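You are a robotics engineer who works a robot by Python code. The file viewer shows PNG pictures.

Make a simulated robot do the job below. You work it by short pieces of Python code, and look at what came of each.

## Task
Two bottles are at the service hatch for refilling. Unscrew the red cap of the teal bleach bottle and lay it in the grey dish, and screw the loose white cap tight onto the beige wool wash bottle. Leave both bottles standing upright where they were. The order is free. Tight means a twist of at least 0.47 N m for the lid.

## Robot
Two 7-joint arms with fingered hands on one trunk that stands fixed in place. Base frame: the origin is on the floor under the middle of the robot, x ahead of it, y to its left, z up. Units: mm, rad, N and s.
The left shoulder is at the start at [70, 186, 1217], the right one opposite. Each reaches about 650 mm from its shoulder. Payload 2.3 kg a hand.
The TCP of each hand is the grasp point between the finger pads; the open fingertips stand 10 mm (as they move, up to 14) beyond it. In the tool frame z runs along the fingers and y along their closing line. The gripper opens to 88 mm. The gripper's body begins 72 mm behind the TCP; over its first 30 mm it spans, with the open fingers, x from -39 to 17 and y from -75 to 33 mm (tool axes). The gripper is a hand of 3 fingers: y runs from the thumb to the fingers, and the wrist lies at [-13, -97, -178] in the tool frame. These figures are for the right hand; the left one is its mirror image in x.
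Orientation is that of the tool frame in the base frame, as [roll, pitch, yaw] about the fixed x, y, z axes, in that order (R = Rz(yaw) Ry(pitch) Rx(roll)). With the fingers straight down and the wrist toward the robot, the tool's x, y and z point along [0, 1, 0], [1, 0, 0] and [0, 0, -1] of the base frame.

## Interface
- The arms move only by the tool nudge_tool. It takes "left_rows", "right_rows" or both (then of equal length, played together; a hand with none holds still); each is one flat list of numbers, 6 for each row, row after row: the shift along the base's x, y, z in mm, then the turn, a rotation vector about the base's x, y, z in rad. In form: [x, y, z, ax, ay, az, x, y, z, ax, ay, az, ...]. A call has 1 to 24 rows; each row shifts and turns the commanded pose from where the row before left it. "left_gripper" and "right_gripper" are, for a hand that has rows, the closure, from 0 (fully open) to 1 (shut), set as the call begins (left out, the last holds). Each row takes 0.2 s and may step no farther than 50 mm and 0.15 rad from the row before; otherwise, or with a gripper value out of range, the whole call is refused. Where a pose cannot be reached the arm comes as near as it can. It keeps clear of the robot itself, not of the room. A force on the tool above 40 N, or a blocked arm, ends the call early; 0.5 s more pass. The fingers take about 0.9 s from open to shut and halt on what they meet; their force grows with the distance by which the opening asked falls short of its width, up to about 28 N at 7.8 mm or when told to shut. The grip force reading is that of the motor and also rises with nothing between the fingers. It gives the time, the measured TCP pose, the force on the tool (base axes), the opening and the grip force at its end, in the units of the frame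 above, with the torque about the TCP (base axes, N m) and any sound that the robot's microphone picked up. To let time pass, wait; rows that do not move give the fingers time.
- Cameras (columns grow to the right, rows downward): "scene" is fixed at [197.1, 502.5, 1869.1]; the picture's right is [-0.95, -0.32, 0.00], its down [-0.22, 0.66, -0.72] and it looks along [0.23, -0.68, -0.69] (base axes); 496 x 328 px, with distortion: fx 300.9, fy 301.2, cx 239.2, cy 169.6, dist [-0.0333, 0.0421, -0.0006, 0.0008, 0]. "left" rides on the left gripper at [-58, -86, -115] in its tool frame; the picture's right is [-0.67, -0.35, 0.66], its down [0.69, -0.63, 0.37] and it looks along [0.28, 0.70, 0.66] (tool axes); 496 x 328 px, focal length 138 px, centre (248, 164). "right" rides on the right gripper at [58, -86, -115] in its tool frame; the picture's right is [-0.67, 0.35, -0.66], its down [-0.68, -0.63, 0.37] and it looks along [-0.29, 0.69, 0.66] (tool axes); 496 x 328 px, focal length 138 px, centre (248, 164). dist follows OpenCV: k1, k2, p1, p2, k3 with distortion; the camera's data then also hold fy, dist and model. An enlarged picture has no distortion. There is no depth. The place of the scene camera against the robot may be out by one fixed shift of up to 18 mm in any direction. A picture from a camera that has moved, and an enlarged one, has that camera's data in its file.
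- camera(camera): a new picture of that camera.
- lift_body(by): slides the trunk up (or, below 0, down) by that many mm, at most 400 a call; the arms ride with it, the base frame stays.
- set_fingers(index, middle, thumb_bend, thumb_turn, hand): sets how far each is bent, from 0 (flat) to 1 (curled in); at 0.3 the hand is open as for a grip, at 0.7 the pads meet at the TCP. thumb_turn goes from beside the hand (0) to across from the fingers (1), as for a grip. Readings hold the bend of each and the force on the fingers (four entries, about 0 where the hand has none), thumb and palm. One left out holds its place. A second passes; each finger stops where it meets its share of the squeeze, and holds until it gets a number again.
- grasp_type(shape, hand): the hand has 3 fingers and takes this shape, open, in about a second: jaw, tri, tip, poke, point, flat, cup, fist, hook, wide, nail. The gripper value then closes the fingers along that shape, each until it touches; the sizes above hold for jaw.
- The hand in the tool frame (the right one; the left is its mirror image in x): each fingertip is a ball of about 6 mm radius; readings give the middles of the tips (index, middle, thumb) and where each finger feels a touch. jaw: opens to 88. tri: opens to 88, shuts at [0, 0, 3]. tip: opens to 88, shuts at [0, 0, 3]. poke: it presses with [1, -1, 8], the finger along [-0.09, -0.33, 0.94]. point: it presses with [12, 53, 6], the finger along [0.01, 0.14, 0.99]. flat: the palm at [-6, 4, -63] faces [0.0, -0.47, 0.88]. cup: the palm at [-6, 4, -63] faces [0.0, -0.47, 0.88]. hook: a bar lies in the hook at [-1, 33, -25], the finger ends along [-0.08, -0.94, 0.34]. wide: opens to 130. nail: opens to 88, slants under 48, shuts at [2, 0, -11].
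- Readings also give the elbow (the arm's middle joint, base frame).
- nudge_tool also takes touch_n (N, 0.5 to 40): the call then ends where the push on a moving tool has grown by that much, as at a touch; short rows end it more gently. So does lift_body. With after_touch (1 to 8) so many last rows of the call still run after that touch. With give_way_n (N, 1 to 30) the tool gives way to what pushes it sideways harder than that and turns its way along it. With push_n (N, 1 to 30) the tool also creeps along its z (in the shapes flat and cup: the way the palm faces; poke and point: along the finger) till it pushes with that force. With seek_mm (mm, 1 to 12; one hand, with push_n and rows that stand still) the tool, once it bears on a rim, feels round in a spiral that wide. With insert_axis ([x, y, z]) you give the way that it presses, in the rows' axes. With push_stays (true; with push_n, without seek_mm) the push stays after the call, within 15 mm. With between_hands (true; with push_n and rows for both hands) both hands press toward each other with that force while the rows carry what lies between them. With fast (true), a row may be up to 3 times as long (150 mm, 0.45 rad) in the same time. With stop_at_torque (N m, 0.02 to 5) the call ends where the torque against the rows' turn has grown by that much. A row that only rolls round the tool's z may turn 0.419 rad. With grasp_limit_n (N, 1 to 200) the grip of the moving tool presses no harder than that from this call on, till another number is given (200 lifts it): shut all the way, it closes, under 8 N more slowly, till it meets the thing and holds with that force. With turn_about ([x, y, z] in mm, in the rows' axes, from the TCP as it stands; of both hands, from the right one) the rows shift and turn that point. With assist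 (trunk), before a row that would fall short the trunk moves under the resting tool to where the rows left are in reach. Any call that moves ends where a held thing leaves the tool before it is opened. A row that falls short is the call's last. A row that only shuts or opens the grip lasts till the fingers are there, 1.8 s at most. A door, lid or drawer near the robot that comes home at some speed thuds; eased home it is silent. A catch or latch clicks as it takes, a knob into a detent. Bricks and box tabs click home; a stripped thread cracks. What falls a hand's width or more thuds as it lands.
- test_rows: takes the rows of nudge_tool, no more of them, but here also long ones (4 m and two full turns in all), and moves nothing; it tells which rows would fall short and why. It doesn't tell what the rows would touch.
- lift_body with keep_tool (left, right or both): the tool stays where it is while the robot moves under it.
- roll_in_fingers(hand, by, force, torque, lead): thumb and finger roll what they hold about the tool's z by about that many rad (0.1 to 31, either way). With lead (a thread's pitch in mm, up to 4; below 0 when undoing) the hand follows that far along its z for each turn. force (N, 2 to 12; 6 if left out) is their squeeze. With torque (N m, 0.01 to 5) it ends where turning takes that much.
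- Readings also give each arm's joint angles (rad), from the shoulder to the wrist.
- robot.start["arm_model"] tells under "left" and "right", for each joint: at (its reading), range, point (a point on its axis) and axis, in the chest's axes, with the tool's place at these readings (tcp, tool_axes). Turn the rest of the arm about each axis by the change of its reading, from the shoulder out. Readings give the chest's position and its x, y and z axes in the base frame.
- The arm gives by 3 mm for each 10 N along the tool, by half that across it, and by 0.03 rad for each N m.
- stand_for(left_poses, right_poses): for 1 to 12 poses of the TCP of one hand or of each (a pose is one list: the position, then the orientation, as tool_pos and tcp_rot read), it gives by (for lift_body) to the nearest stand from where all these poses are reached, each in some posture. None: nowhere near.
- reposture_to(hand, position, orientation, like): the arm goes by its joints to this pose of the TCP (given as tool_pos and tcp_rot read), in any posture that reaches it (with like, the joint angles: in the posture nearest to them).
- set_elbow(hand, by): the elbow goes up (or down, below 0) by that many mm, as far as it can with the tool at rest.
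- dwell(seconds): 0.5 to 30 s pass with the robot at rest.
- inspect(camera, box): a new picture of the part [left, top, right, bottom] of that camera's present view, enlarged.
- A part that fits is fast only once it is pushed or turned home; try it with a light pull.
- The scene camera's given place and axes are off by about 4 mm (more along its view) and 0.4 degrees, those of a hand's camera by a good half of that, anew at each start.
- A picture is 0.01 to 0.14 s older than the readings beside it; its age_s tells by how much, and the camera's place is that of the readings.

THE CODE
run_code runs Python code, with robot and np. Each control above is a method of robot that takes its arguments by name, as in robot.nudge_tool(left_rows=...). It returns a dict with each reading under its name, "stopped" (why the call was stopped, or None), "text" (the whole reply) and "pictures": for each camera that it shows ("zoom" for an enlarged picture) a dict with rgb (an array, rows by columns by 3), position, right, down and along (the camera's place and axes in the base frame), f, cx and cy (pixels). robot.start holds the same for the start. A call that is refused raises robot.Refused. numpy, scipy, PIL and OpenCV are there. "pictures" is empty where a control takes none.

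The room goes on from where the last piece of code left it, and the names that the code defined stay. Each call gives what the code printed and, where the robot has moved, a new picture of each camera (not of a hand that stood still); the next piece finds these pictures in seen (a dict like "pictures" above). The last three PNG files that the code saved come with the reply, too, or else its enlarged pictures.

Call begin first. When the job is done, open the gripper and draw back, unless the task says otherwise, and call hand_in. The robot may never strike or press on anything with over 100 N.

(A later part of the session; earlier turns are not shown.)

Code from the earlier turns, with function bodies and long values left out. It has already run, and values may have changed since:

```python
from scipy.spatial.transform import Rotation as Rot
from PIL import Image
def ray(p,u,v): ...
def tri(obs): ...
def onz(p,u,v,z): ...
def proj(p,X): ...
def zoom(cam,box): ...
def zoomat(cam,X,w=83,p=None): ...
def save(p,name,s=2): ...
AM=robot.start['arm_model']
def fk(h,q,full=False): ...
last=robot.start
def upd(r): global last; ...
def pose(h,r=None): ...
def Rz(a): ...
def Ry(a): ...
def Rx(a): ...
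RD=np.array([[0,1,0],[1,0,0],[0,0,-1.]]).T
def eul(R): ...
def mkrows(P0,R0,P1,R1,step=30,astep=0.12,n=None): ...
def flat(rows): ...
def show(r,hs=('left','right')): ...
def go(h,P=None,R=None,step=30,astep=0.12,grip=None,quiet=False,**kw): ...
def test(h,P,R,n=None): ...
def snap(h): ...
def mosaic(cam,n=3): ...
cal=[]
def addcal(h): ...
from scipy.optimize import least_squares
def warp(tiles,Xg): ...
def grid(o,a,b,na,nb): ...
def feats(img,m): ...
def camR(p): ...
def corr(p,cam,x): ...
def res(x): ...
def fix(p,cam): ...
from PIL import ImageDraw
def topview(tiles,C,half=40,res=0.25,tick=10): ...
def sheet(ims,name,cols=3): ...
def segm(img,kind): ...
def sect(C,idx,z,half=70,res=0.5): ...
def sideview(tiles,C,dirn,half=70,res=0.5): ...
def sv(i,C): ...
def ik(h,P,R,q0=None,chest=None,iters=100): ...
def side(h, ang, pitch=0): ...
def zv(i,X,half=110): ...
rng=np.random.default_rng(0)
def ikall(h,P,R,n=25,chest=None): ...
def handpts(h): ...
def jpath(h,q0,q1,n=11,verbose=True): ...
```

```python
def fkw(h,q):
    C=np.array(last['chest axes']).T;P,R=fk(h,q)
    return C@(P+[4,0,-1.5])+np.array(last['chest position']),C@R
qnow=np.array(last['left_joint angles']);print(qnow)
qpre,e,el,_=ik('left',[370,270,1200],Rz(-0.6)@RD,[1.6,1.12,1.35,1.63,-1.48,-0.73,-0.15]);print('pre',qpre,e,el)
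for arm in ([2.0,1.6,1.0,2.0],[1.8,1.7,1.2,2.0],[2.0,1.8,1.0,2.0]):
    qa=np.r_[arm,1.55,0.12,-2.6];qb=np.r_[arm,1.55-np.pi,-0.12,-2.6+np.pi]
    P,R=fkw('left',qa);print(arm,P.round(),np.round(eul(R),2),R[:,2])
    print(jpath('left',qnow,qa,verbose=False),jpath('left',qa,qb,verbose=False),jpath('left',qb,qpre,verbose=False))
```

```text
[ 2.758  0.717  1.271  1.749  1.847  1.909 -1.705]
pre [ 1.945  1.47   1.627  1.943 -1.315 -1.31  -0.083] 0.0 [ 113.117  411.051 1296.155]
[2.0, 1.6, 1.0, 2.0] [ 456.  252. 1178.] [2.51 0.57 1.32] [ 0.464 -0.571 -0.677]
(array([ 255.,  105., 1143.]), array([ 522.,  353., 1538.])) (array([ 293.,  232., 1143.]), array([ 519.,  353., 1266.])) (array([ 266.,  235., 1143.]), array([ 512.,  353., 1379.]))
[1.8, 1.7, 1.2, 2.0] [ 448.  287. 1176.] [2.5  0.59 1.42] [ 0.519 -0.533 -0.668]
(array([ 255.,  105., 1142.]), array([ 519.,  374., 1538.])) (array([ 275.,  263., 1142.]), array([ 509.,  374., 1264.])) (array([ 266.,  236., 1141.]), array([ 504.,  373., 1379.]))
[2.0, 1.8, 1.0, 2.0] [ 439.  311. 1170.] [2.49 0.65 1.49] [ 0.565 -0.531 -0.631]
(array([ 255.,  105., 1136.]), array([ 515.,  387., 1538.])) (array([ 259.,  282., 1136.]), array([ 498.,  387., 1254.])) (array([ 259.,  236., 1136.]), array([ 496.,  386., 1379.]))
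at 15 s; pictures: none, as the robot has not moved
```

```python
qa0,e,el,_=ik('left',[300,380,1200],Rz(0.3)@RD);print(qa0,e,test('left',[300,380,1200],Rz(0.3)@RD))
best=[]
for q1 in (1.4,1.8,2.2,2.5):
  for q2 in (1.8,2.1,2.3):
    for q3 in (0.6,1.0,1.4):
      for q4 in (1.8,2.1,2.3):
        arm=[q1,q2,q3,q4]
        qa=np.r_[arm,1.55,0.12,-2.6];qb=np.r_[arm,1.55-np.pi,-0.12,-2.6+np.pi]
        bs=[jpath('left',a,b,7,False) for a,b in((qa0,qa),(qa,qb),(qb,qpre))]
        mx=max(b[1][0] for b in bs);P,R=fkw('left',qa)
        best.append((mx,arm,P.round(),np.min([b[0] for b in bs],0),np.max([b[1] for b in bs],0)))
best.sort(key=lambda b:b[0])
for b in best[:25]:print(b)
save(cal[4]['full'],'a.png');save(cal[5]['full'],'b.png')
```

```text
[ 2.406  1.863  1.437  2.196  1.392  1.72  -2.583] 0.0 every row is in reach
left fingertips at the last pose, as now bent (base frame): [[347.0, 390.0, 1197.0], [344.0, 404.0, 1196.0], [251.0, 366.0, 1197.0]]
(np.float64(420.0), [1.4, 1.8, 0.6, 2.3], array([177., 176., 962.]), array([124., 160., 929.]), array([ 420.,  398., 1379.]))
(np.float64(420.0), [1.4, 2.1, 0.6, 2.1], array([157., 292., 925.]), array([ 78., 236., 891.]), array([ 420.,  398., 1379.]))
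(np.float64(420.0), [1.4, 2.1, 0.6, 2.3], array([173., 222., 962.]), array([ 89., 192., 930.]), array([ 420.,  398., 1379.]))
(np.float64(420.0), [1.4, 2.3, 0.6, 2.1], array([133., 318., 929.]), array([ 41., 236., 896.]), array([ 420.,  402., 1379.]))
(np.float64(420.0), [1.4, 2.3, 0.6, 2.3], array([163., 251., 964.]), array([ 59., 213., 932.]), array([ 420.,  398., 1379.]))
(np.float64(421.0), [1.4, 2.3, 1.0, 2.3], array([ 252.,  320., 1031.]), array([ 108.,  236., 1021.]), array([ 421.,  398., 1379.]))
(np.float64(421.0), [1.8, 2.3, 0.6, 2.3], array([ 278.,  251., 1023.]), array([ 123.,  213., 1012.]), array([ 421.,  398., 1379.]))
(np.float64(422.0), [1.4, 1.8, 0.6, 2.1], array([182., 246., 920.]), array([130., 222., 886.]), array([ 422.,  398., 1379.]))
(np.float64(423.0), [1.4, 2.1, 1.0, 2.3], array([ 274.,  274., 1027.]), array([ 144.,  236., 1016.]), array([ 423.,  398., 1379.]))
(np.float64(423.0), [1.8, 2.1, 0.6, 2.3], array([ 288.,  222., 1025.]), array([ 152.,  192., 1015.]), array([ 423.,  398., 1379.]))
(np.float64(424.0), [1.4, 2.3, 0.6, 1.8], array([ 72., 420., 901.]), array([  5., 236., 871.]), array([ 424.,  495., 1379.]))
(np.float64(426.0), [1.4, 1.8, 1.0, 2.3], array([ 289.,  199., 1024.]), array([ 191.,  182., 1013.]), array([ 426.,  398., 1379.]))
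(np.float64(426.0), [1.4, 2.3, 1.0, 2.1], array([ 234.,  395., 1007.]), array([ 95., 236., 997.]), array([ 426.,  462., 1379.]))
(np.float64(426.0), [1.8, 1.8, 0.6, 2.3], array([ 292.,  176., 1026.]), array([ 193.,  160., 1016.]), array([ 426.,  398., 1379.]))
(np.float64(426.0), [1.8, 2.3, 0.6, 2.1], array([264., 318., 979.]), array([112., 236., 965.]), array([ 426.,  402., 1379.]))
(np.float64(427.0), [1.4, 2.1, 0.6, 1.8], array([116., 403., 893.]), array([ 53., 236., 862.]), array([ 427.,  474., 1379.]))
(np.float64(429.0), [1.4, 2.1, 1.0, 2.1], array([ 272.,  351., 1001.]), array([139., 236., 990.]), array([ 429.,  416., 1379.]))
(np.float64(429.0), [1.8, 2.1, 0.6, 2.1], array([288., 292., 984.]), array([148., 236., 971.]), array([ 429.,  398., 1379.]))
(np.float64(431.0), [1.4, 1.8, 0.6, 1.8], array([175., 362., 883.]), array([123., 236., 850.]), array([ 431.,  422., 1379.]))
(np.float64(431.0), [1.4, 2.3, 1.4, 2.3], array([ 318.,  361., 1135.]), array([ 142.,  236., 1105.]), array([ 431.,  413., 1379.]))
(np.float64(432.0), [1.8, 2.3, 1.0, 2.3], array([ 334.,  319., 1119.]), array([ 150.,  236., 1095.]), array([ 432.,  398., 1379.]))
(np.float64(433.0), [1.4, 2.3, 1.0, 1.8], array([184., 505., 991.]), array([ 64., 236., 981.]), array([ 433.,  568., 1379.]))
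(np.float64(433.0), [1.8, 2.3, 0.6, 1.8], array([218., 420., 929.]), array([ 82., 236., 913.]), array([ 433.,  495., 1379.]))
(np.float64(433.0), [2.2, 2.3, 0.6, 2.3], array([ 361.,  251., 1122.]), array([ 180.,  213., 1094.]), array([ 433.,  398., 1379.]))
(np.float64(435.0), [1.4, 1.8, 1.0, 2.1], array([309., 272., 994.]), array([198., 236., 982.]), array([ 435.,  398., 1379.]))
at 15 s; pictures: scene, a.png, b.png
```

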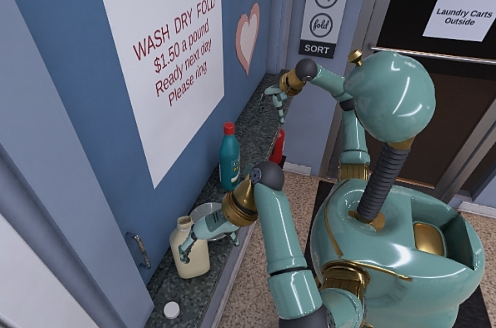

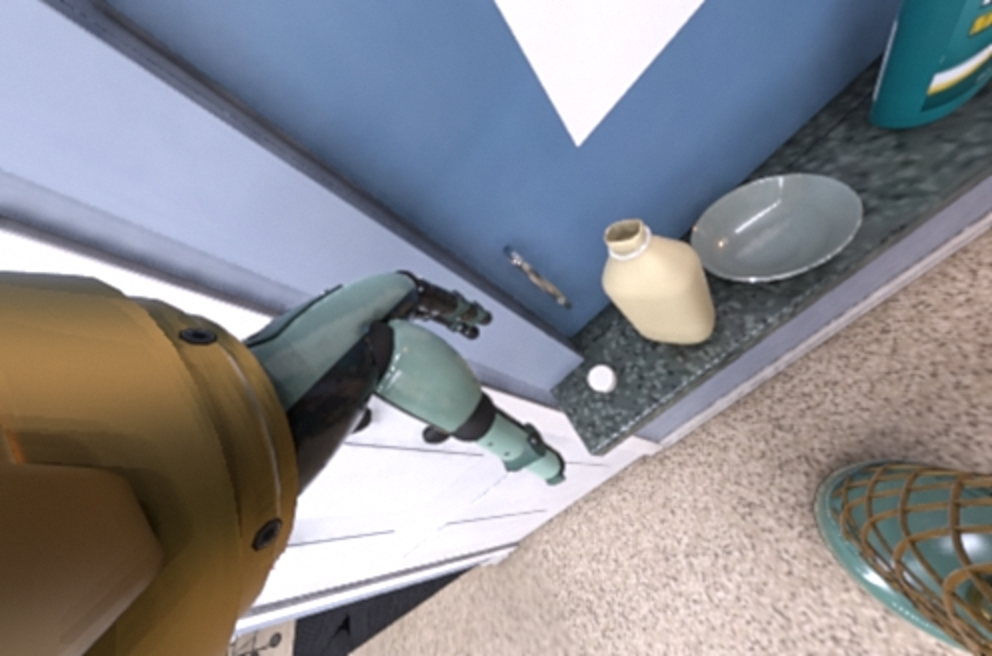

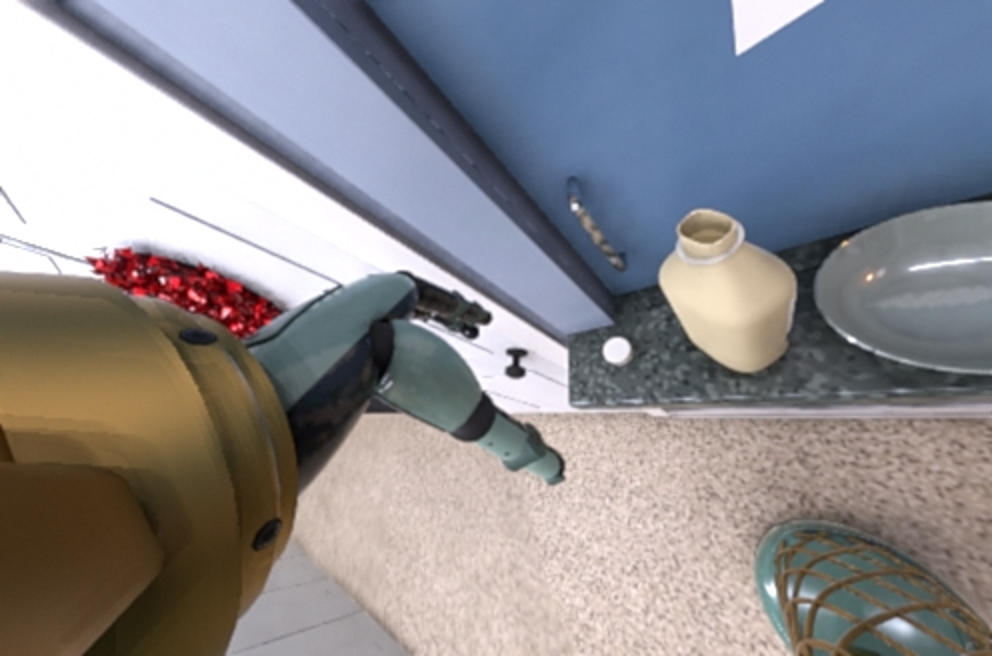

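```python
def repo(h,q=None,P=None,R=None):
    if P is None:P,R=fkw(h,q)
    r=upd(robot.reposture_to(hand=h,position=[float(x) for x in P],orientation=eul(R),like=[float(x) for x in q]));show(r,(h,));return r
go('left',[300,380,1200],Rz(0.3)@RD)
arm=[1.4,2.25,1.4,2.28]
qa=np.r_[arm,1.55,0.15,-2.6];qb=np.r_[arm,1.55-np.pi,-0.15,-2.6+np.pi]
print(jpath('left',last['left_joint angles'],qa,verbose=False))
repo('left',qa)
print(jpath('left',last['left_joint angles'],qb,verbose=False))
```

```text
t 17.5 stopped: None chest [3.0, -0.1, 1282.3] sound None
  left [299.6, 381.5, 1199.6] [-3.14, -0.002, 1.869] F [1.1, 0.1, -0.3] T [-0.03, 0.02, 0.02] gap 87.7 gf 0.2 ff [0.1, 0.1, 0.0, 0.0, 0.0, 0.0] q [2.63, 1.89, 1.23, 2.21, 1.34, 1.77, -2.6]
(array([ 150.,  298., 1105.]), array([ 393.,  401., 1375.]))
t 20.5 stopped: None chest [2.3, 1.9, 1279.7] sound None
  left [322.7, 356.3, 1130.3] [2.756, 0.575, 1.829] F [0.0, 0.2, -0.3] T [0.02, -0.01, 0.02] gap 87.6 gf 0.0 ff [0.0, 0.1, 0.1, 0.0, 0.0, 0.1] q [1.39, 2.24, 1.41, 2.28, 1.55, 0.14, -2.59]
(array([ 149.,  316., 1104.]), array([ 388.,  412., 1233.]))
at 20 s; pictures: scene, left
```

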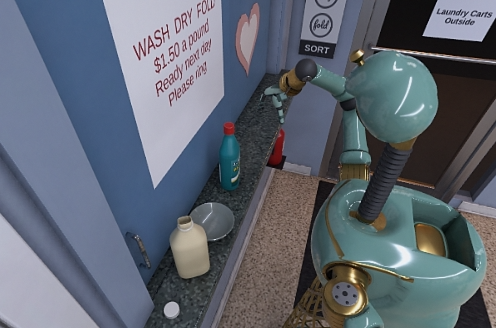

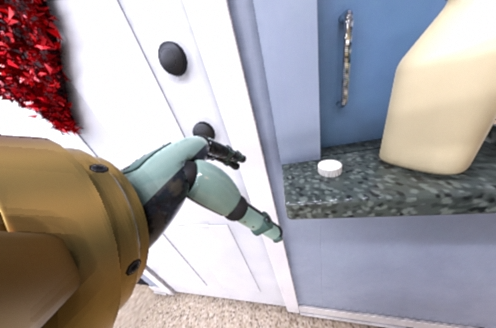

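```python
addcal('left')
repo('left',qb)
qpre,e,el,_=ik('left',[370,280,1160],Rz(-0.6)@RD,[1.6,1.12,1.35,1.63,-1.48,-0.73,-0.15])
print(qpre,jpath('left',last['left_joint angles'],qpre,verbose=False))
if last['left_joint angles'][5]<0:
    repo('left',qpre,[370,280,1160],Rz(-0.6)@RD)
    addcal('left')
```

```text
t 24.1 stopped: None chest [1.1, 0.3, 1278.3] sound None
  left [320.0, 358.3, 1129.8] [2.756, 0.572, 1.833] F [0.6, -0.6, 0.5] T [0.01, -0.02, 0.0] gap 87.6 gf 0.1 ff [0.0, 0.1, 0.0, 0.0, 0.0, 0.0] q [1.38, 2.25, 1.41, 2.27, -1.54, -0.13, 0.49]
[ 1.84   1.526  1.566  1.966 -1.361 -1.172 -0.154] (array([ 148.,  246., 1096.]), array([ 424.,  403., 1339.]))
t 25.8 stopped: None chest [4.3, 1.0, 1275.2] sound None
  left [371.2, 280.3, 1160.2] [-3.142, 0.002, 0.971] F [-0.3, -0.7, 0.3] T [0.03, -0.01, 0.04] gap 87.6 gf 0.0 ff [0.0, 0.0, 0.1, 0.1, 0.1, 0.0] q [1.76, 1.53, 1.67, 1.97, -1.36, -1.19, -0.15]
at 26 s; pictures: scene, left, 151_zoom.png, 152_zoom.png, 153_zoom.png
```

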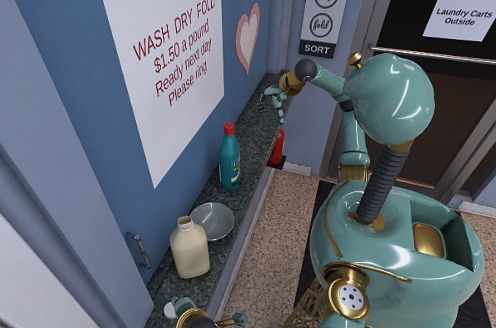

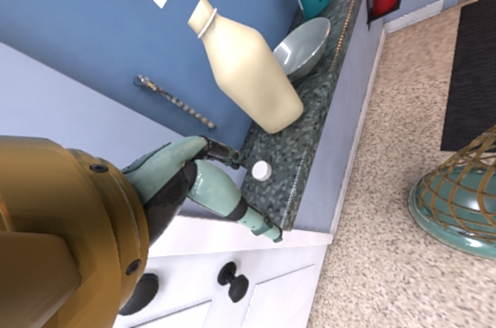

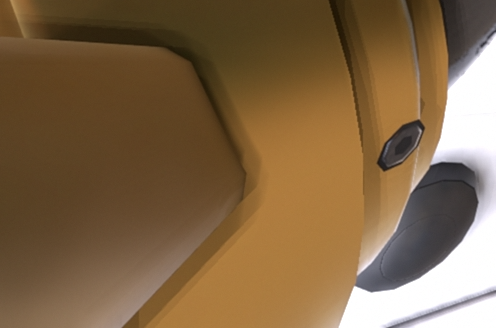

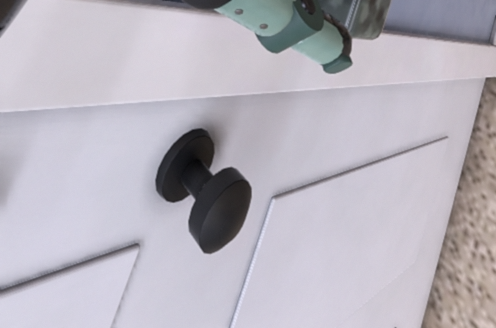

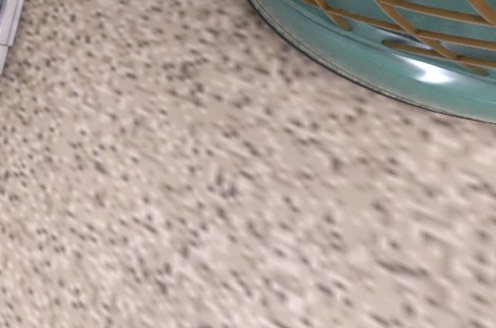

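```python
for c in cal: c['ft']=[fix(t,c['cam']) for t in c['tiles']]
sheet([topview(cal[i]['ft'],[459.5,238,1060.5],half=30,res=0.2) for i in (4,8,9,10)]+[topview(cal[i]['ft'],[459.5,238,1044],half=30,res=0.2) for i in (4,8,9,10)]+[topview(cal[i]['ft'],[459.8,101.2,1272.5],half=30,res=0.2) for i in (4,8,9,10)],'a.png',4)
r=upd(robot.nudge_tool(left_rows=[0]*6,left_gripper=0.3));print(r['text'])
def mark(p,pts,name,s=2,col=(0,255,0)):
    im=Image.fromarray(np.asarray(p['rgb']).astype(np.uint8)).resize((p['rgb'].shape[1]*s,p['rgb'].shape[0]*s),Image.BICUBIC);d=ImageDraw.Draw(im)
    for u,v in proj(p,np.array(pts,float).reshape(-1,3))*s: d.ellipse([u-1.5,v-1.5,u+1.5,v+1.5],fill=col)
    if name: im.save(name)
    return np.array(im)
def tips(h):
    P,R=pose(h);return np.array(last[h+'_fingertips'])@R.T+P
z=fix(zoom('left',[190,130,340,250]),'left');mark(z,tips('left'),'b.png')
```

```text
time: 27.0
left_tool_pos: [371.4, 280.5, 1159.8]
left_tcp_rot: [3.141, 0.005, 0.972]
left_wrist_force: [-0.6, -1.0, -0.4]
left_mean force: [0.56, -0.14, -0.08]
left_ft_torque: [-0.02, -0.03, -0.01]
left_finger_gap: 63.2
left_grasp_force: 0.0
left_shape: jaw
left_bend: [0.42, 0.42, 0.41, 0.99]
left_finger forces: [0.1, 0.0, 0.1, 0.0, 0.1, 0.1]
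left_fingertips: [[-5.3, 37.1, 3.8], [8.5, 37.7, 3.2], [0.4, -36.8, 3.3]]
left_joint angles: [1.756, 1.534, 1.669, 1.972, -1.356, -1.185, -0.15]
left_elbow: [98.8, 414.8, 1282.5]
right_tool_pos: [350.0, -299.2, 1358.5]
right_tcp_rot: [3.138, -0.002, 0.975]
right_wrist_force: [-0.1, -0.9, -0.7]
right_mean force: [0.13, -0.13, -0.29]
right_ft_torque: [0.0, 0.0, 0.0]
right_finger_gap: 87.5
right_grasp_force: 0.1
right_shape: jaw
right_bend: [0.3, 0.3, 0.3, 0.97]
right_finger forces: [0.0, 0.0, 0.0, 0.0, 0.0, 0.0]
right_fingertips: [[5.4, 49.1, 2.7], [-9.1, 49.8, 2.7], [0.1, -49.7, 1.5]]
right_joint angles: [2.876, 0.96, 1.077, 1.676, -1.447, -1.864, 1.072]
right_elbow: [118.4, -361.4, 1413.5]
left joints allow a turn about the tool's z of: [2.618, -4.189]
trunk travel left (down, up): [-832.0, 8.0]
chest position: [4.4, 1.0, 1275.2]
chest axes: [[1.0, 0.0, -0.0031], [0.0, 1.0, -0.0005], [0.0031, 0.0005, 1.0]]
at 27 s; pictures: scene, left, a.png, b.png
```

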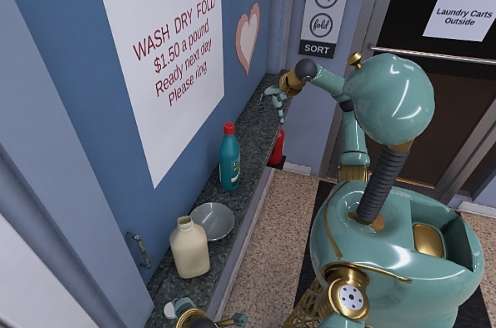

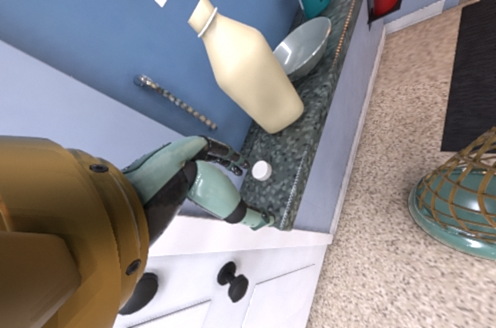

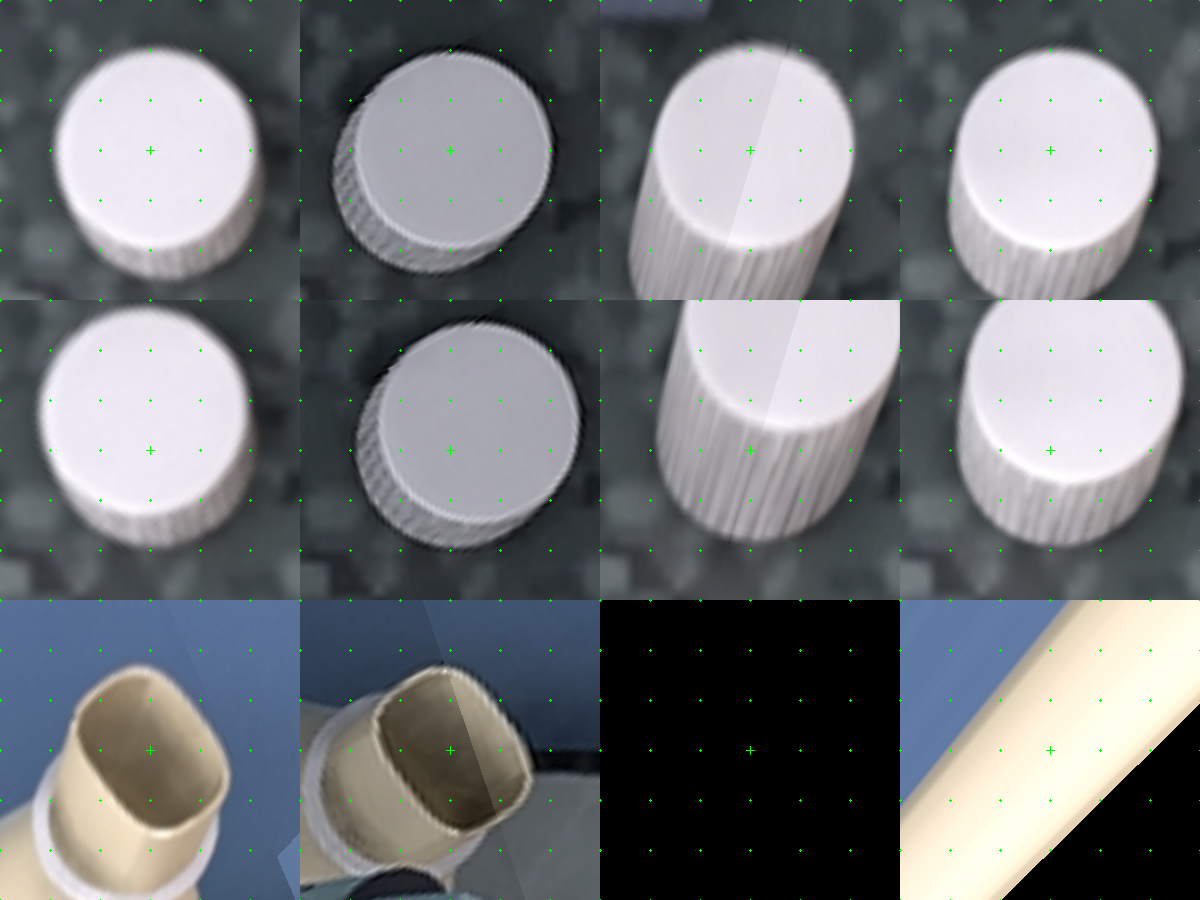

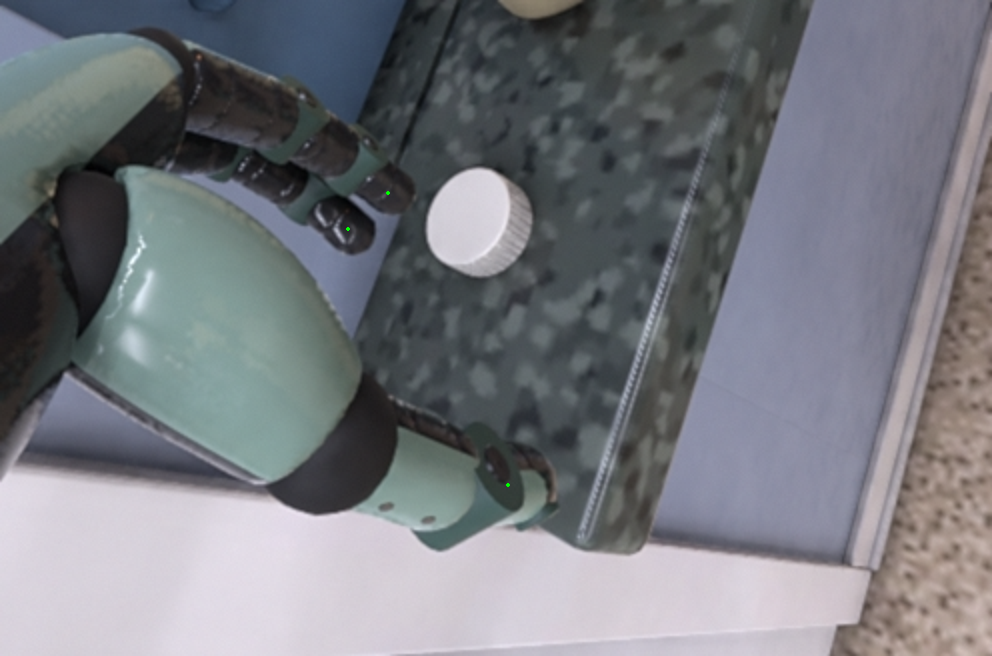

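```python
Rc=Rz(-0.9)@RD
WC=np.array([460,236.8,1060.5])
def settle(h,P,R,tol=0.6,n=2,**kw):
    for _ in range(n):
        P0,R0=pose(h)
        if np.linalg.norm(P0-P)<tol and np.linalg.norm(Rot.from_matrix(R@R0.T).as_rotvec())<0.006:break
        r=go(h,P,R,quiet=True,**kw)
        if r['stopped']:break
    show(last,(h,))
Pg=WC-Rc@[1.0,0,0];Pg[2]=1056.5
go('left',[430,245,1115],Rc,step=20)
go('left',[Pg[0],Pg[1],1085],Rc,step=10,touch_n=5)
settle('left',np.array([Pg[0],Pg[1],1085]),Rc)
z=fix(zoom('left',[190,130,340,250]),'left')
def circ(C,r,n=36): return [[C[0]+r*np.cos(a),C[1]+r*np.sin(a),C[2]] for a in np.linspace(0,2*np.pi,n,endpoint=False)]
mark(z,np.vstack([tips('left'),circ(WC,20)]),'b.png');print(tips('left'))
```

```text
t 28.6 stopped: None chest [4.8, -0.3, 1275.5] sound None
  left [429.8, 243.1, 1112.9] [3.14, 0.0, 0.67] F [0.4, 0.6, -0.4] T [0.04, -0.03, 0.0] gap 63.5 gf 0.0 ff [0.0, 0.1, 0.0, 0.0, 0.1, 0.1] q [1.63, 1.21, 1.57, 1.63, -1.23, -1.06, -0.56]
t 30.7 stopped: None chest [5.1, -0.5, 1275.5] sound None
  left [457.6, 236.8, 1086.8] [3.14, 0.0, 0.67] F [0.0, -0.1, 0.0] T [-0.01, 0.01, 0.01] gap 63.5 gf 0.1 ff [0.1, 0.0, 0.1, 0.0, 0.0, 0.0] q [1.57, 1.08, 1.54, 1.46, -1.21, -0.99, -0.64]
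t 31.4 stopped: None chest [5.1, -0.4, 1275.5] sound None
  left [460.1, 235.9, 1085.6] [3.141, -0.003, 0.674] F [-0.3, 0.2, -1.2] T [0.02, 0.0, -0.02] gap 63.5 gf 0.0 ff [0.0, 0.0, 0.0, 0.1, 0.0, 0.1] q [1.56, 1.07, 1.54, 1.45, -1.2, -0.98, -0.64]
[[ 479.124  203.61  1081.806]
 [ 490.279  211.753 1082.448]
 [ 437.454  264.907 1082.279]]
at 31 s; pictures: scene, left, b.png
```

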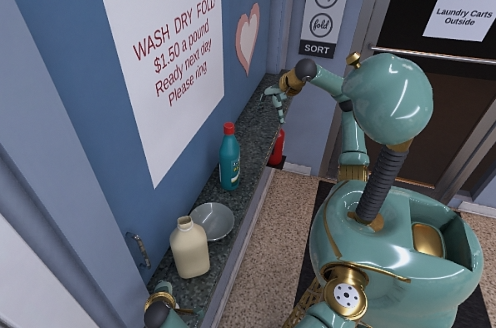

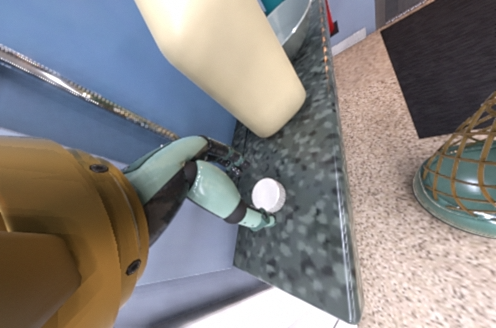

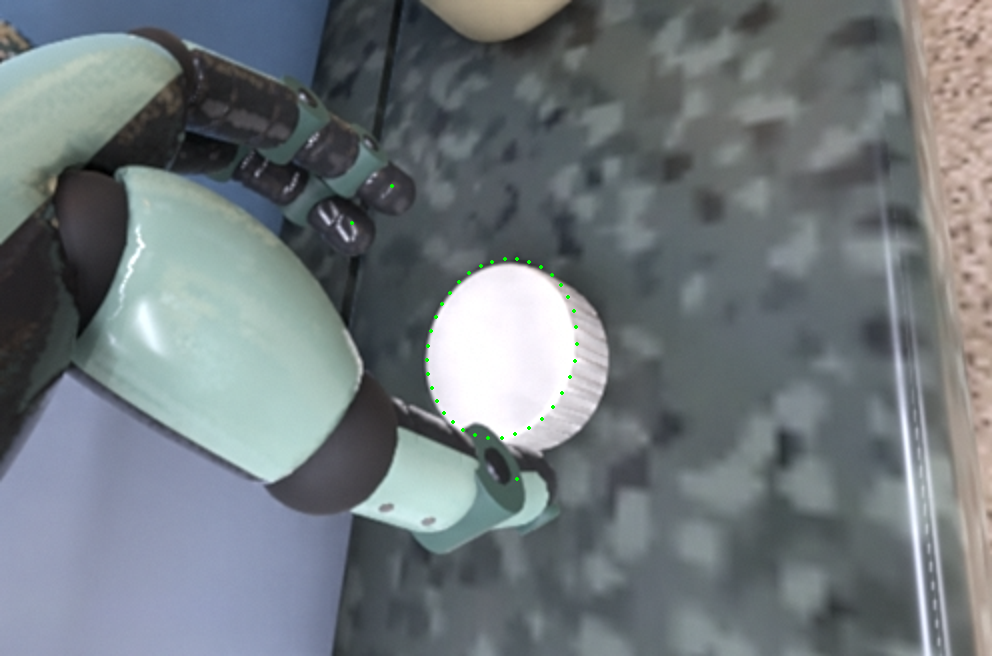

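```python
def rd(s=0.5):
    return upd(robot.dwell(seconds=s))
def settle(h,P,R,tol=0.5,n=2,**kw):
    rd()
    for _ in range(n):
        P0,R0=pose(h)
        if np.linalg.norm(P0-P)<tol and np.linalg.norm(Rot.from_matrix(R@R0.T).as_rotvec())<0.005:break
        r=go(h,P,R,quiet=True,**kw);rd()
        if r['stopped']:break
    show(last,(h,))
rd();show(last,('left',))
r=go('left',Pg,Rc,step=5,touch_n=3)
if not r['stopped']:
    settle('left',Pg,Rc,touch_n=3)
    print(tips('left'))
    r=upd(robot.nudge_tool(left_rows=[0]*12,left_gripper=1.0,grasp_limit_n=14));print(r['text'])
z=fix(zoom('left',[190,130,340,250]),'left')
mark(z,np.vstack([tips('left'),circ(WC,20)]),'b.png');print(tips('left'))
```

```text
t 31.9 stopped: None chest [4.9, -0.4, 1275.5] sound None
  left [459.6, 235.3, 1083.7] [3.141, -0.003, 0.674] F [0.2, 0.2, 0.1] T [-0.04, -0.03, 0.0] gap 63.5 gf 0.1 ff [0.0, 0.0, 0.0, 0.1, 0.0, 0.0] q [1.56, 1.08, 1.54, 1.46, -1.21, -0.98, -0.64]
t 33.6 stopped: None chest [4.9, -0.3, 1275.5] sound None
  left [458.2, 236.6, 1057.2] [-3.133, -0.001, 0.665] F [0.1, 0.8, -0.3] T [-0.02, -0.03, 0.0] gap 63.5 gf 0.1 ff [0.0, 0.0, 0.0, 0.0, 0.0, 0.0] q [1.5, 1.06, 1.51, 1.43, -1.2, -0.91, -0.69]
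t 36.4 stopped: None chest [5.0, -0.4, 1275.5] sound None
  left [458.7, 237.1, 1056.6] [3.14, -0.001, 0.667] F [0.3, 0.3, -0.1] T [-0.04, 0.03, -0.02] gap 63.5 gf 0.0 ff [0.1, 0.1, 0.0, 0.1, 0.1, 0.1] q [1.5, 1.07, 1.51, 1.44, -1.19, -0.9, -0.7]
[[ 477.494  204.67  1052.854]
 [ 488.706  212.736 1053.469]
 [ 436.255  266.258 1053.242]]
time: 38.3
left_tool_pos: [458.7, 237.1, 1056.7]
left_tcp_rot: [3.14, -0.001, 0.667]
left_wrist_force: [-0.1, -0.2, 0.1]
left_mean force: [0.11, 0.07, 0.19]
left_ft_torque: [-0.02, 0.03, -0.04]
left_finger_gap: 31.5
left_grasp_force: 13.6
left_shape: jaw
left_bend: [0.58, 0.58, 0.52, 1.0]
left_finger forces: [4.6, 2.3, 0.0, 0.1, 6.8, 0.0]
left_fingertips: [[-4.5, 19.4, 4.2], [8.6, 18.7, 3.7], [-0.7, -27.4, 3.0]]
left_touch: [[-3.3, 16.0, 3.9], [8.6, 15.0, 3.6], [0.8, -23.5, 3.1]]
left_joint angles: [1.496, 1.068, 1.511, 1.438, -1.192, -0.899, -0.695]
left_elbow: [200.5, 374.9, 1263.6]
right_tool_pos: [349.6, -299.1, 1358.9]
right_tcp_rot: [3.138, -0.003, 0.975]
right_wrist_force: [1.2, 0.6, 0.6]
right_mean force: [-0.02, -0.11, -0.04]
right_ft_torque: [-0.01, 0.0, 0.0]
right_finger_gap: 87.5
right_grasp_force: 0.0
right_shape: jaw
right_bend: [0.3, 0.3, 0.3, 0.97]
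right_finger forces: [0.1, 0.1, 0.0, 0.0, 0.1, 0.0]
right_fingertips: [[5.4, 49.1, 2.7], [-9.1, 49.8, 2.7], [0.1, -49.7, 1.5]]
right_joint angles: [2.882, 0.963, 1.079, 1.679, -1.445, -1.868, 1.073]
right_elbow: [116.5, -362.9, 1415.5]
left joints allow a turn about the tool's z of: [0.698, -3.142]
trunk travel left (down, up): [-832.0, 8.0]
chest position: [4.8, -0.4, 1275.5]
chest axes: [[1.0, 0.0, -0.004], [0.0, 1.0, -0.0001], [0.004, 0.0001, 1.0]]
[[ 467.173  219.071 1052.526]
 [ 477.032  227.726 1053.038]
 [ 441.205  258.193 1053.656]]
at 38 s; pictures: scene, left, b.png
```

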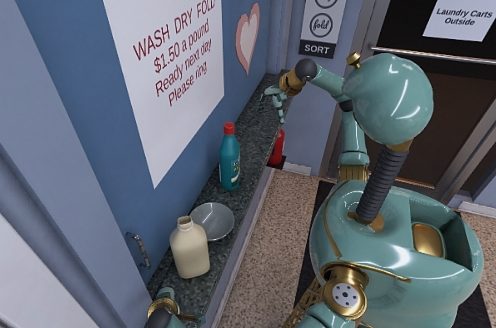

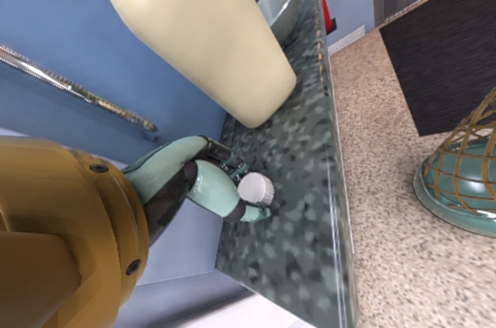

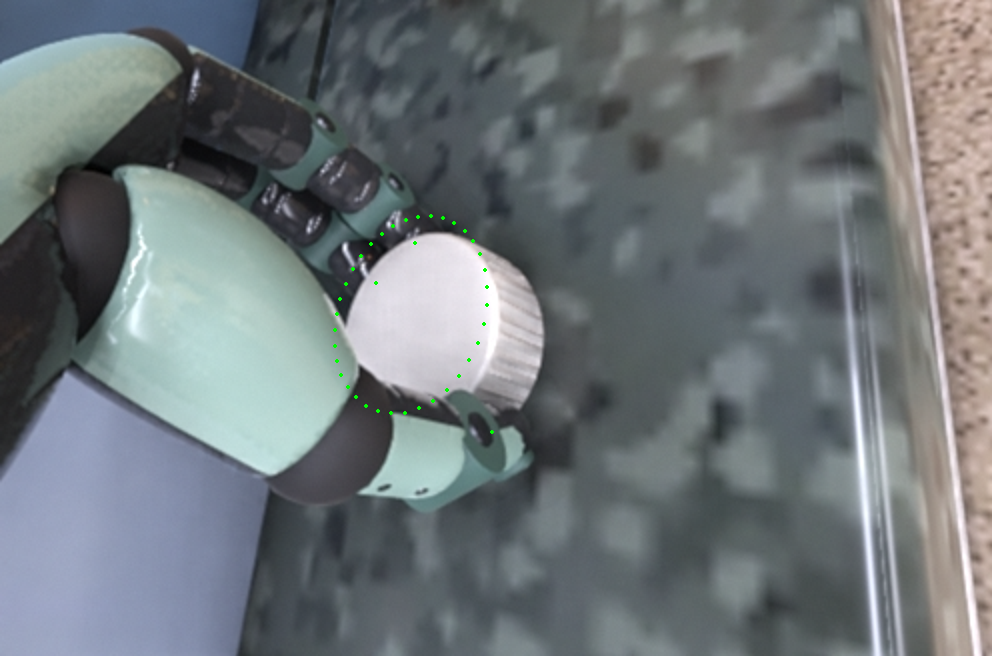

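```python
P,R=pose('left')
go('left',P+[0,0,30],step=8)
go('left',[400,245,1150],step=20)
go('left',[380,230,1320],Rz(0)@RD,step=25)
rd();print(last['left_touch'],last['left_fingertips'],last['left_finger forces'])
def incap(h,c,r,zt,zb,name='b.png',box=None):
    P,R=pose(h);box=box or ([215,155,315,221] if h=='left' else [181,155,281,221])
    z=fix(zoom(h,box),h)
    pts=np.array(circ([c[0],c[1],zt],r)+circ([c[0],c[1],zb],r))@R.T+P
    return mark(z,pts,name)
_=incap('left',(1,-3.6),20,-3.8,12.2)
```

```text
t 39.6 stopped: None chest [4.5, 0.3, 1269.4] sound None
  left [459.5, 237.3, 1087.0] [3.14, -0.001, 0.667] F [0.9, 0.5, -0.2] T [0.03, 0.01, 0.0] gap 29.0 gf 14.3 ff [8.5, 5.1, 0.1, 0.0, 13.4, 0.1] q [1.6, 1.08, 1.52, 1.46, -1.19, -1.0, -0.64]
t 41.1 stopped: None chest [4.4, 0.0, 1278.5] sound None
  left [399.1, 242.1, 1150.2] [3.138, -0.002, 0.667] F [0.8, -0.1, 0.3] T [0.03, 0.01, 0.0] gap 28.7 gf 14.4 ff [8.6, 5.4, 0.0, 0.1, 13.4, 0.0] q [1.77, 1.31, 1.55, 1.78, -1.21, -1.13, -0.47]
t 43.8 stopped: None chest [4.6, 0.2, 1277.4] sound None
  left [380.2, 232.0, 1319.0] [-3.14, 0.001, 1.573] F [-0.1, -0.1, 0.0] T [0.02, 0.0, -0.01] gap 28.6 gf 13.7 ff [8.3, 6.0, 0.0, 0.1, 13.6, 0.1] q [2.3, 1.04, 1.68, 1.8, -1.49, -1.74, 0.77]
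[[-4.4, 15.5, 4.3], [8.2, 15.5, 2.8], [-0.5, -22.5, 4.0]] [[-4.5, 19.4, 4.2], [9.6, 19.0, 3.5], [0.7, -26.0, 2.1]] [8.3, 6.1, 0.0, 0.0, 13.5, 0.1]
at 44 s; pictures: scene, left, b.png
```

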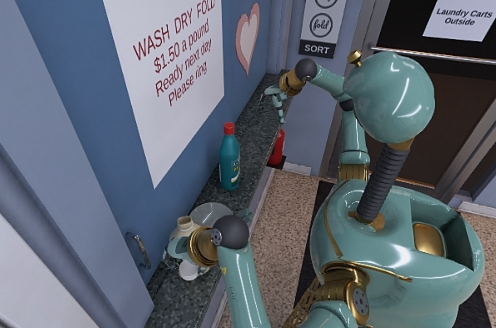

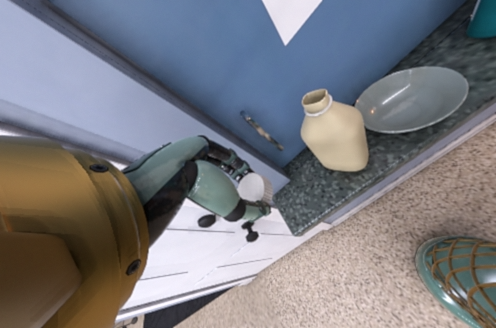

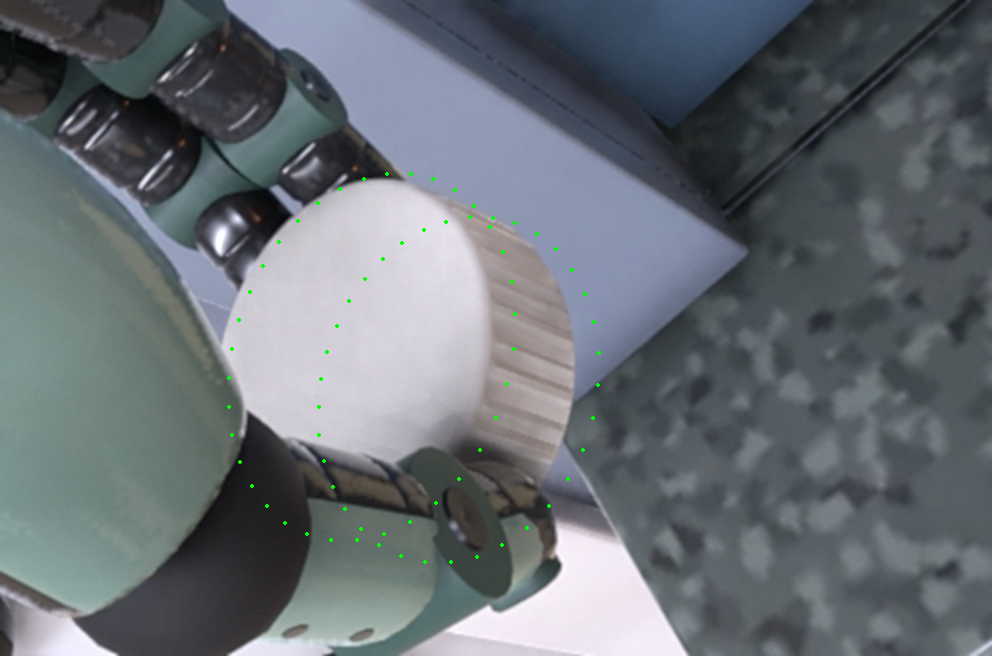

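```python
BE=np.array([459.8,101.2,1272.5])
flipR=np.diag([-1.,-1,1])
for name,F in(('natural',np.eye(3)),('flipped',flipR)):
  for pt in (0.1,0.35):
    R=side('right',0.61,pt)@F
    for back in (0,85):
        P=np.array([BE[0],BE[1],1160])-back*np.array([np.cos(.61),np.sin(.61),0])
        print(name,pt,back);_=ikall('right',P,R,n=14)
```

```text
natural 0.1 0
    [ 0.68 -0.18  1.89  1.6   2.31 -1.52  2.72] [ 216. -123. 1110.]
    [ 1.77 -0.38  0.91  1.6  -2.66 -1.74 -2.44] [ 275.  -83. 1303.]
    [ 0.96 -0.13  1.63  1.6  -0.54  1.72 -0.19] [ 256. -133. 1150.]
    [ 1.47 -0.21  1.18  1.6   0.07  1.84  0.35] [ 288. -116. 1245.]
natural 0.1 85
    [ 0.01 -0.19  2.11  2.06  1.88 -1.19  2.32] [  84. -122. 1057.]
    [ 0.31 -0.05  1.92  2.06 -1.1   1.51 -0.68] [ 147. -152. 1063.]
    [ 1.91 -0.4   0.88  2.06  0.67  2.01  1.02] [ 268.  -79. 1330.]
natural 0.35 0
    [ 1.77 -0.27  1.12  1.64 -2.56 -1.7  -2.78] [ 284. -104. 1310.]
    [ 0.85 -0.21  1.9   1.64 -0.52  1.73 -0.62] [ 240. -116. 1138.]
    [ 1.65 -0.22  1.22  1.64  0.44  1.76  0.24] [ 289. -114. 1287.]
natural 0.35 85
    [ 0.38 -0.17  1.98  2.11  2.21 -1.73  2.14] [ 161. -126. 1074.]
    [ 2.   -0.29  1.04  2.11 -2.32 -1.86 -2.37] [ 270. -100. 1355.]
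    [ 0.4  -0.15  1.97  2.11 -0.91  1.75 -0.98] [ 167. -129. 1076.]
    [ 2.04 -0.32  1.02  2.11  0.85  1.82  0.81] [ 265.  -95. 1362.]
flipped 0.1 0
    [ 1.26  0.47  1.61  1.69 -0.66 -0.04 -2.71] [ 275. -269. 1212.]
    [ 1.56  0.43  1.22  1.69  1.57 -0.27  1.57] [ 288. -261. 1266.]
    [0.86 0.35 2.15 1.69 1.46 0.44 1.12] [ 247. -247. 1142.]
    [1.26 0.47 1.61 1.69 2.57 0.03 0.34] [ 275. -269. 1213.]
    [ 1.42  0.47  1.4   1.69 -1.74  0.13 -1.51] [ 283. -268. 1241.]
    [ 1.95  0.15  0.65  1.69 -1.28  0.77 -1.42] [ 290. -206. 1344.]
flipped 0.1 85
    [ 0.92  0.75  1.9   2.16 -2.21 -0.22 -1.34] [ 221. -325. 1173.]
    [ 1.62  0.71  1.1   2.16  2.   -0.37  1.03] [ 258. -319. 1275.]
    [ 2.24 -0.1   0.21  2.16  2.09 -1.36  1.65] [ 264. -157. 1400.]
    [1.14 0.78 1.65 2.16 0.13 0.12 2.7 ] [ 234. -330. 1205.]
    [ 1.31  0.78  1.46  2.16 -0.67  0.16 -2.71] [ 243. -330. 1228.]
    [ 2.11  0.25  0.46  2.16 -1.17  1.   -1.69] [ 274. -233. 1375.]
flipped 0.35 0
    [ 1.7   0.4   1.21  1.67  0.72 -0.06  2.72] [ 289. -254. 1298.]
    [ 1.82  0.35  1.06  1.67  1.36 -0.18  2.18] [ 289. -244. 1320.]
    [0.96 0.3  2.21 1.67 1.32 0.73 1.46] [ 263. -234. 1161.]
    [1.36 0.44 1.67 1.67 1.6  0.31 1.56] [ 283. -262. 1234.]
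    [1.63 0.42 1.3  1.67 2.57 0.06 0.81] [ 289. -258. 1285.]
    [ 1.69  0.4   1.23  1.67 -2.57  0.06 -0.29] [ 289. -255. 1296.]
    [ 2.12  0.07  0.59  1.67 -1.39  0.61 -0.98] [ 277. -189. 1380.]
flipped 0.35 85
    [ 0.86  0.61  2.19  2.15 -1.96 -0.69 -1.38] [ 229. -302. 1158.]
    [ 1.8   0.68  1.1   2.15  2.59 -0.17  0.79] [ 260. -312. 1311.]
    [-1.15  2.57 -2.26  2.15  2.12 -0.32  1.37] [ 261. -295. 1346.]
    [ 2.    0.57  0.87  2.15  2.1  -0.33  1.39] [ 261. -294. 1348.]
    [ 2.34  0.11  0.39  2.15  1.98 -0.87  1.87] [ 249. -203. 1421.]
    [1.11 0.72 1.9  2.15 1.15 0.47 1.93] [ 241. -319. 1200.]
    [ 1.73  0.7   1.18  2.15 -0.22  0.15 -2.71] [ 259. -316. 1299.]
    [-1.15  2.57 -2.26  2.15 -1.03  0.32 -1.77] [ 261. -295. 1346.]
    [ 2.41 -0.1   0.25  2.15 -1.12  1.09 -1.15] [ 239. -156. 1432.]
at 44 s; pictures: none, as the robot has not moved
```

```python
RH=side('right',0.61,0.2)@flipR
dH=np.array([np.cos(.61),np.sin(.61),0])
PH=np.array([BE[0],BE[1],1165.])
Ppre=PH-120*dH+[0,0,10]
sols=ikall('right',Ppre,RH,n=25)
for q,el in sols: print(q.round(2),jpath('right',last['right_joint angles'],q,15,False))
print(test('right',Ppre,RH))
```

```text
[ 1.66  0.87  1.19  2.35  2.56 -0.25  0.56] [ 235. -346. 1283.]
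    [ 1.96  0.74  0.85  2.35  2.13 -0.44  1.11] [ 244. -327. 1331.]
    [-1.12  2.44 -2.37  2.36  2.09 -0.5   1.18] [ 246. -320. 1343.]
    [ 2.39  0.08  0.25  2.36  2.02 -1.18  1.65] [ 244. -197. 1429.]
    [0.88 0.84 2.06 2.36 0.99 0.43 1.9 ] [ 207. -342. 1178.]
    [1.34 0.91 1.54 2.35 0.3  0.22 2.73] [ 225. -352. 1240.]
    [ 1.6   0.88  1.25  2.35 -0.45  0.23 -2.72] [ 233. -348. 1275.]
    [-1.1   2.46 -2.39  2.36 -1.07  0.52 -1.94] [ 246. -317. 1347.]
    [ 2.06  0.66  0.72  2.35 -1.08  0.55 -1.91] [ 247. -313. 1352.]
    [ 2.41 -0.04  0.19  2.35 -1.1   1.3  -1.44] [ 240. -172. 1433.]
[ 1.66  0.87  1.19  2.35  2.56 -0.25  0.56] (array([ 186., -332., 1142.]), array([ 439.,   87., 1536.]))
[ 1.96  0.74  0.85  2.35  2.13 -0.44  1.11] (array([ 195., -332., 1142.]), array([ 419.,   88., 1536.]))
[-1.12  2.44 -2.37  2.36  2.09 -0.5   1.18] (array([-231., -365., 1006.]), array([ 402.,   91., 1626.]))
[ 2.39  0.08  0.25  2.36  2.02 -1.18  1.65] (array([ 140., -332., 1142.]), array([ 402.,  104., 1536.]))
[0.88 0.84 2.06 2.36 0.99 0.43 1.9 ] (array([ 255., -332., 1142.]), array([ 424.,   89., 1536.]))
[1.34 0.91 1.54 2.35 0.3  0.22 2.73] (array([ 261., -332., 1142.]), array([ 424.,   89., 1536.]))
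[ 1.6   0.88  1.25  2.35 -0.45  0.23 -2.72] (array([ 261., -332., 1142.]), array([ 432.,   87., 1536.]))
[-1.1   2.46 -2.39  2.36 -1.07  0.52 -1.94] (array([-317., -365.,  922.]), array([ 414.,   94., 1641.]))
[ 2.06  0.66  0.72  2.35 -1.08  0.55 -1.91] (array([ 261., -332., 1142.]), array([ 467.,   87., 1536.]))
[ 2.41 -0.04  0.19  2.35 -1.1   1.3  -1.44] (array([ 261., -332., 1142.]), array([ 489.,   88., 1536.]))
right hand would fall short: row 8, 9, 10, 11, 12, 13, 14, 15, 16, 17, 18, 19, 20, 21, 22, 23, 24 (row 8: joint 4 at its end (1 is at the shoulder); short by 14.0 mm and 0.105 rad; another posture of the arm reaches the last pose; with assist the robot looks for a place from which the rows are in reach)
right fingertips at the last pose, as now bent (base frame): [[334.0, 72.0, 1169.0], [337.0, 75.0, 1182.0], [391.0, -9.0, 1174.0]]
at 44 s; pictures: scene
```

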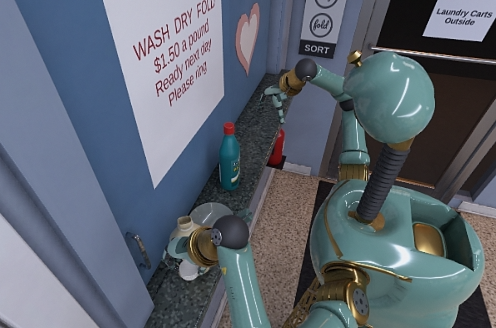

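```python
qr=[o[0] for o in sols if abs(o[0][4]-0.99)<0.1][0]
jpath('right',last['right_joint angles'],qr,9)
repo('right',qr,Ppre,RH)
print(test('right',PH,RH))
save(snap('right'),'a.png')
```

```text
0.0 [ 350. -298. 1358.] xmax 400.0 zmin 1348.0 elbow [ 120. -362. 1415.]
   0.1 [ 361. -187. 1307.] xmax 416.0 zmin 1282.0 elbow [ 152. -359. 1404.]
   0.2 [ 332.  -85. 1286.] xmax 396.0 zmin 1249.0 elbow [ 181. -356. 1384.]
   0.4 [ 297.  -11. 1306.] xmax 363.0 zmin 1262.0 elbow [ 206. -353. 1357.]
   0.5 [ 291.   27. 1345.] xmax 366.0 zmin 1290.0 elbow [ 223. -351. 1325.]
   0.6 [ 322.   38. 1365.] xmax 393.0 zmin 1288.0 elbow [ 233. -348. 1289.]
   0.8 [ 368.   36. 1339.] xmax 399.0 zmin 1270.0 elbow [ 233. -346. 1251.]
   0.9 [ 391.   33. 1266.] xmax 426.0 zmin 1202.0 elbow [ 224. -344. 1213.]
   1.0 [ 361.   32. 1176.] xmax 402.0 zmin 1142.0 elbow [ 207. -342. 1178.]
t 48.5 stopped: None chest [4.8, 0.7, 1279.0] sound None
  right [362.1, 32.1, 1174.6] [-3.137, 1.373, -2.527] F [-0.3, 0.0, 0.5] T [0.01, 0.01, -0.01] gap 87.7 gf 0.0 ff [0.1, 0.0, 0.0, 0.0, 0.0, 0.0] q [0.9, 0.85, 2.02, 2.35, 0.98, 0.4, 1.91]
every row is in reach
right fingertips at the last pose, as now bent (base frame): [[432.0, 142.0, 1160.0], [434.0, 145.0, 1174.0], [488.0, 61.0, 1165.0]]
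at 48 s; pictures: scene, right, a.png
```

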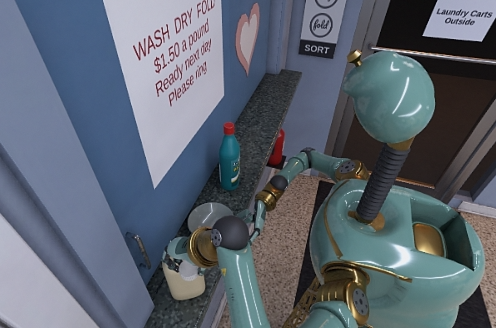

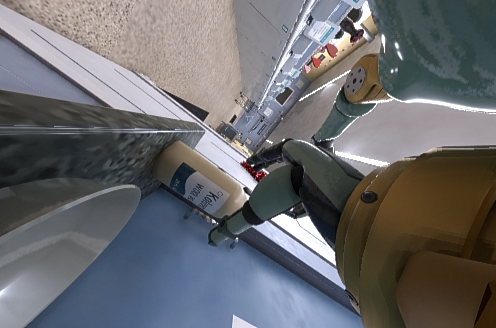

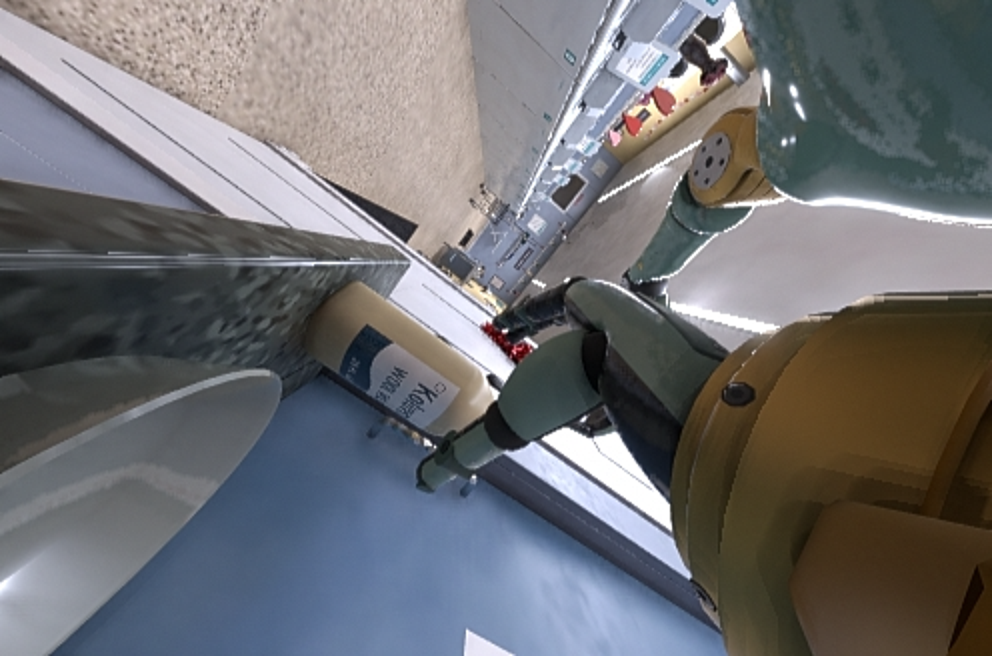

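```python
addcal('right');cal[-1]['ft']=[fix(t,'right') for t in cal[-1]['tiles']]
def sideraw(i,C,half=70,res=0.25,z0=1210,z1=1090):
    o=cal[i]['ft'][0]['position'];a=np.arctan2(C[1]-o[1],C[0]-o[0])-np.pi/2
    d=np.array([np.cos(a),np.sin(a),0]);G=grid(np.array([C[0],C[1],z0])-d*half,d*res,[0,0,-1],int(2*half/res),z0-z1)
    return warp(cal[i]['ft'],G)[0],o,d
ims=[]
for i in (0,1,2,4,5,6,8,9,10,11):
    im,o,d=sideraw(i,BE);im=Image.fromarray(im);dr=ImageDraw.Draw(im)
    for t in range(-60,61,10): dr.line([(t+70)*4,55,(t+70)*4,65],fill=(0,255,0))
    dr.text((3,3),str(i),fill=(255,255,0));ims.append(np.array(im))
sheet(ims,'a.png',2)
```

```text
at 48 s; pictures: a.png
```

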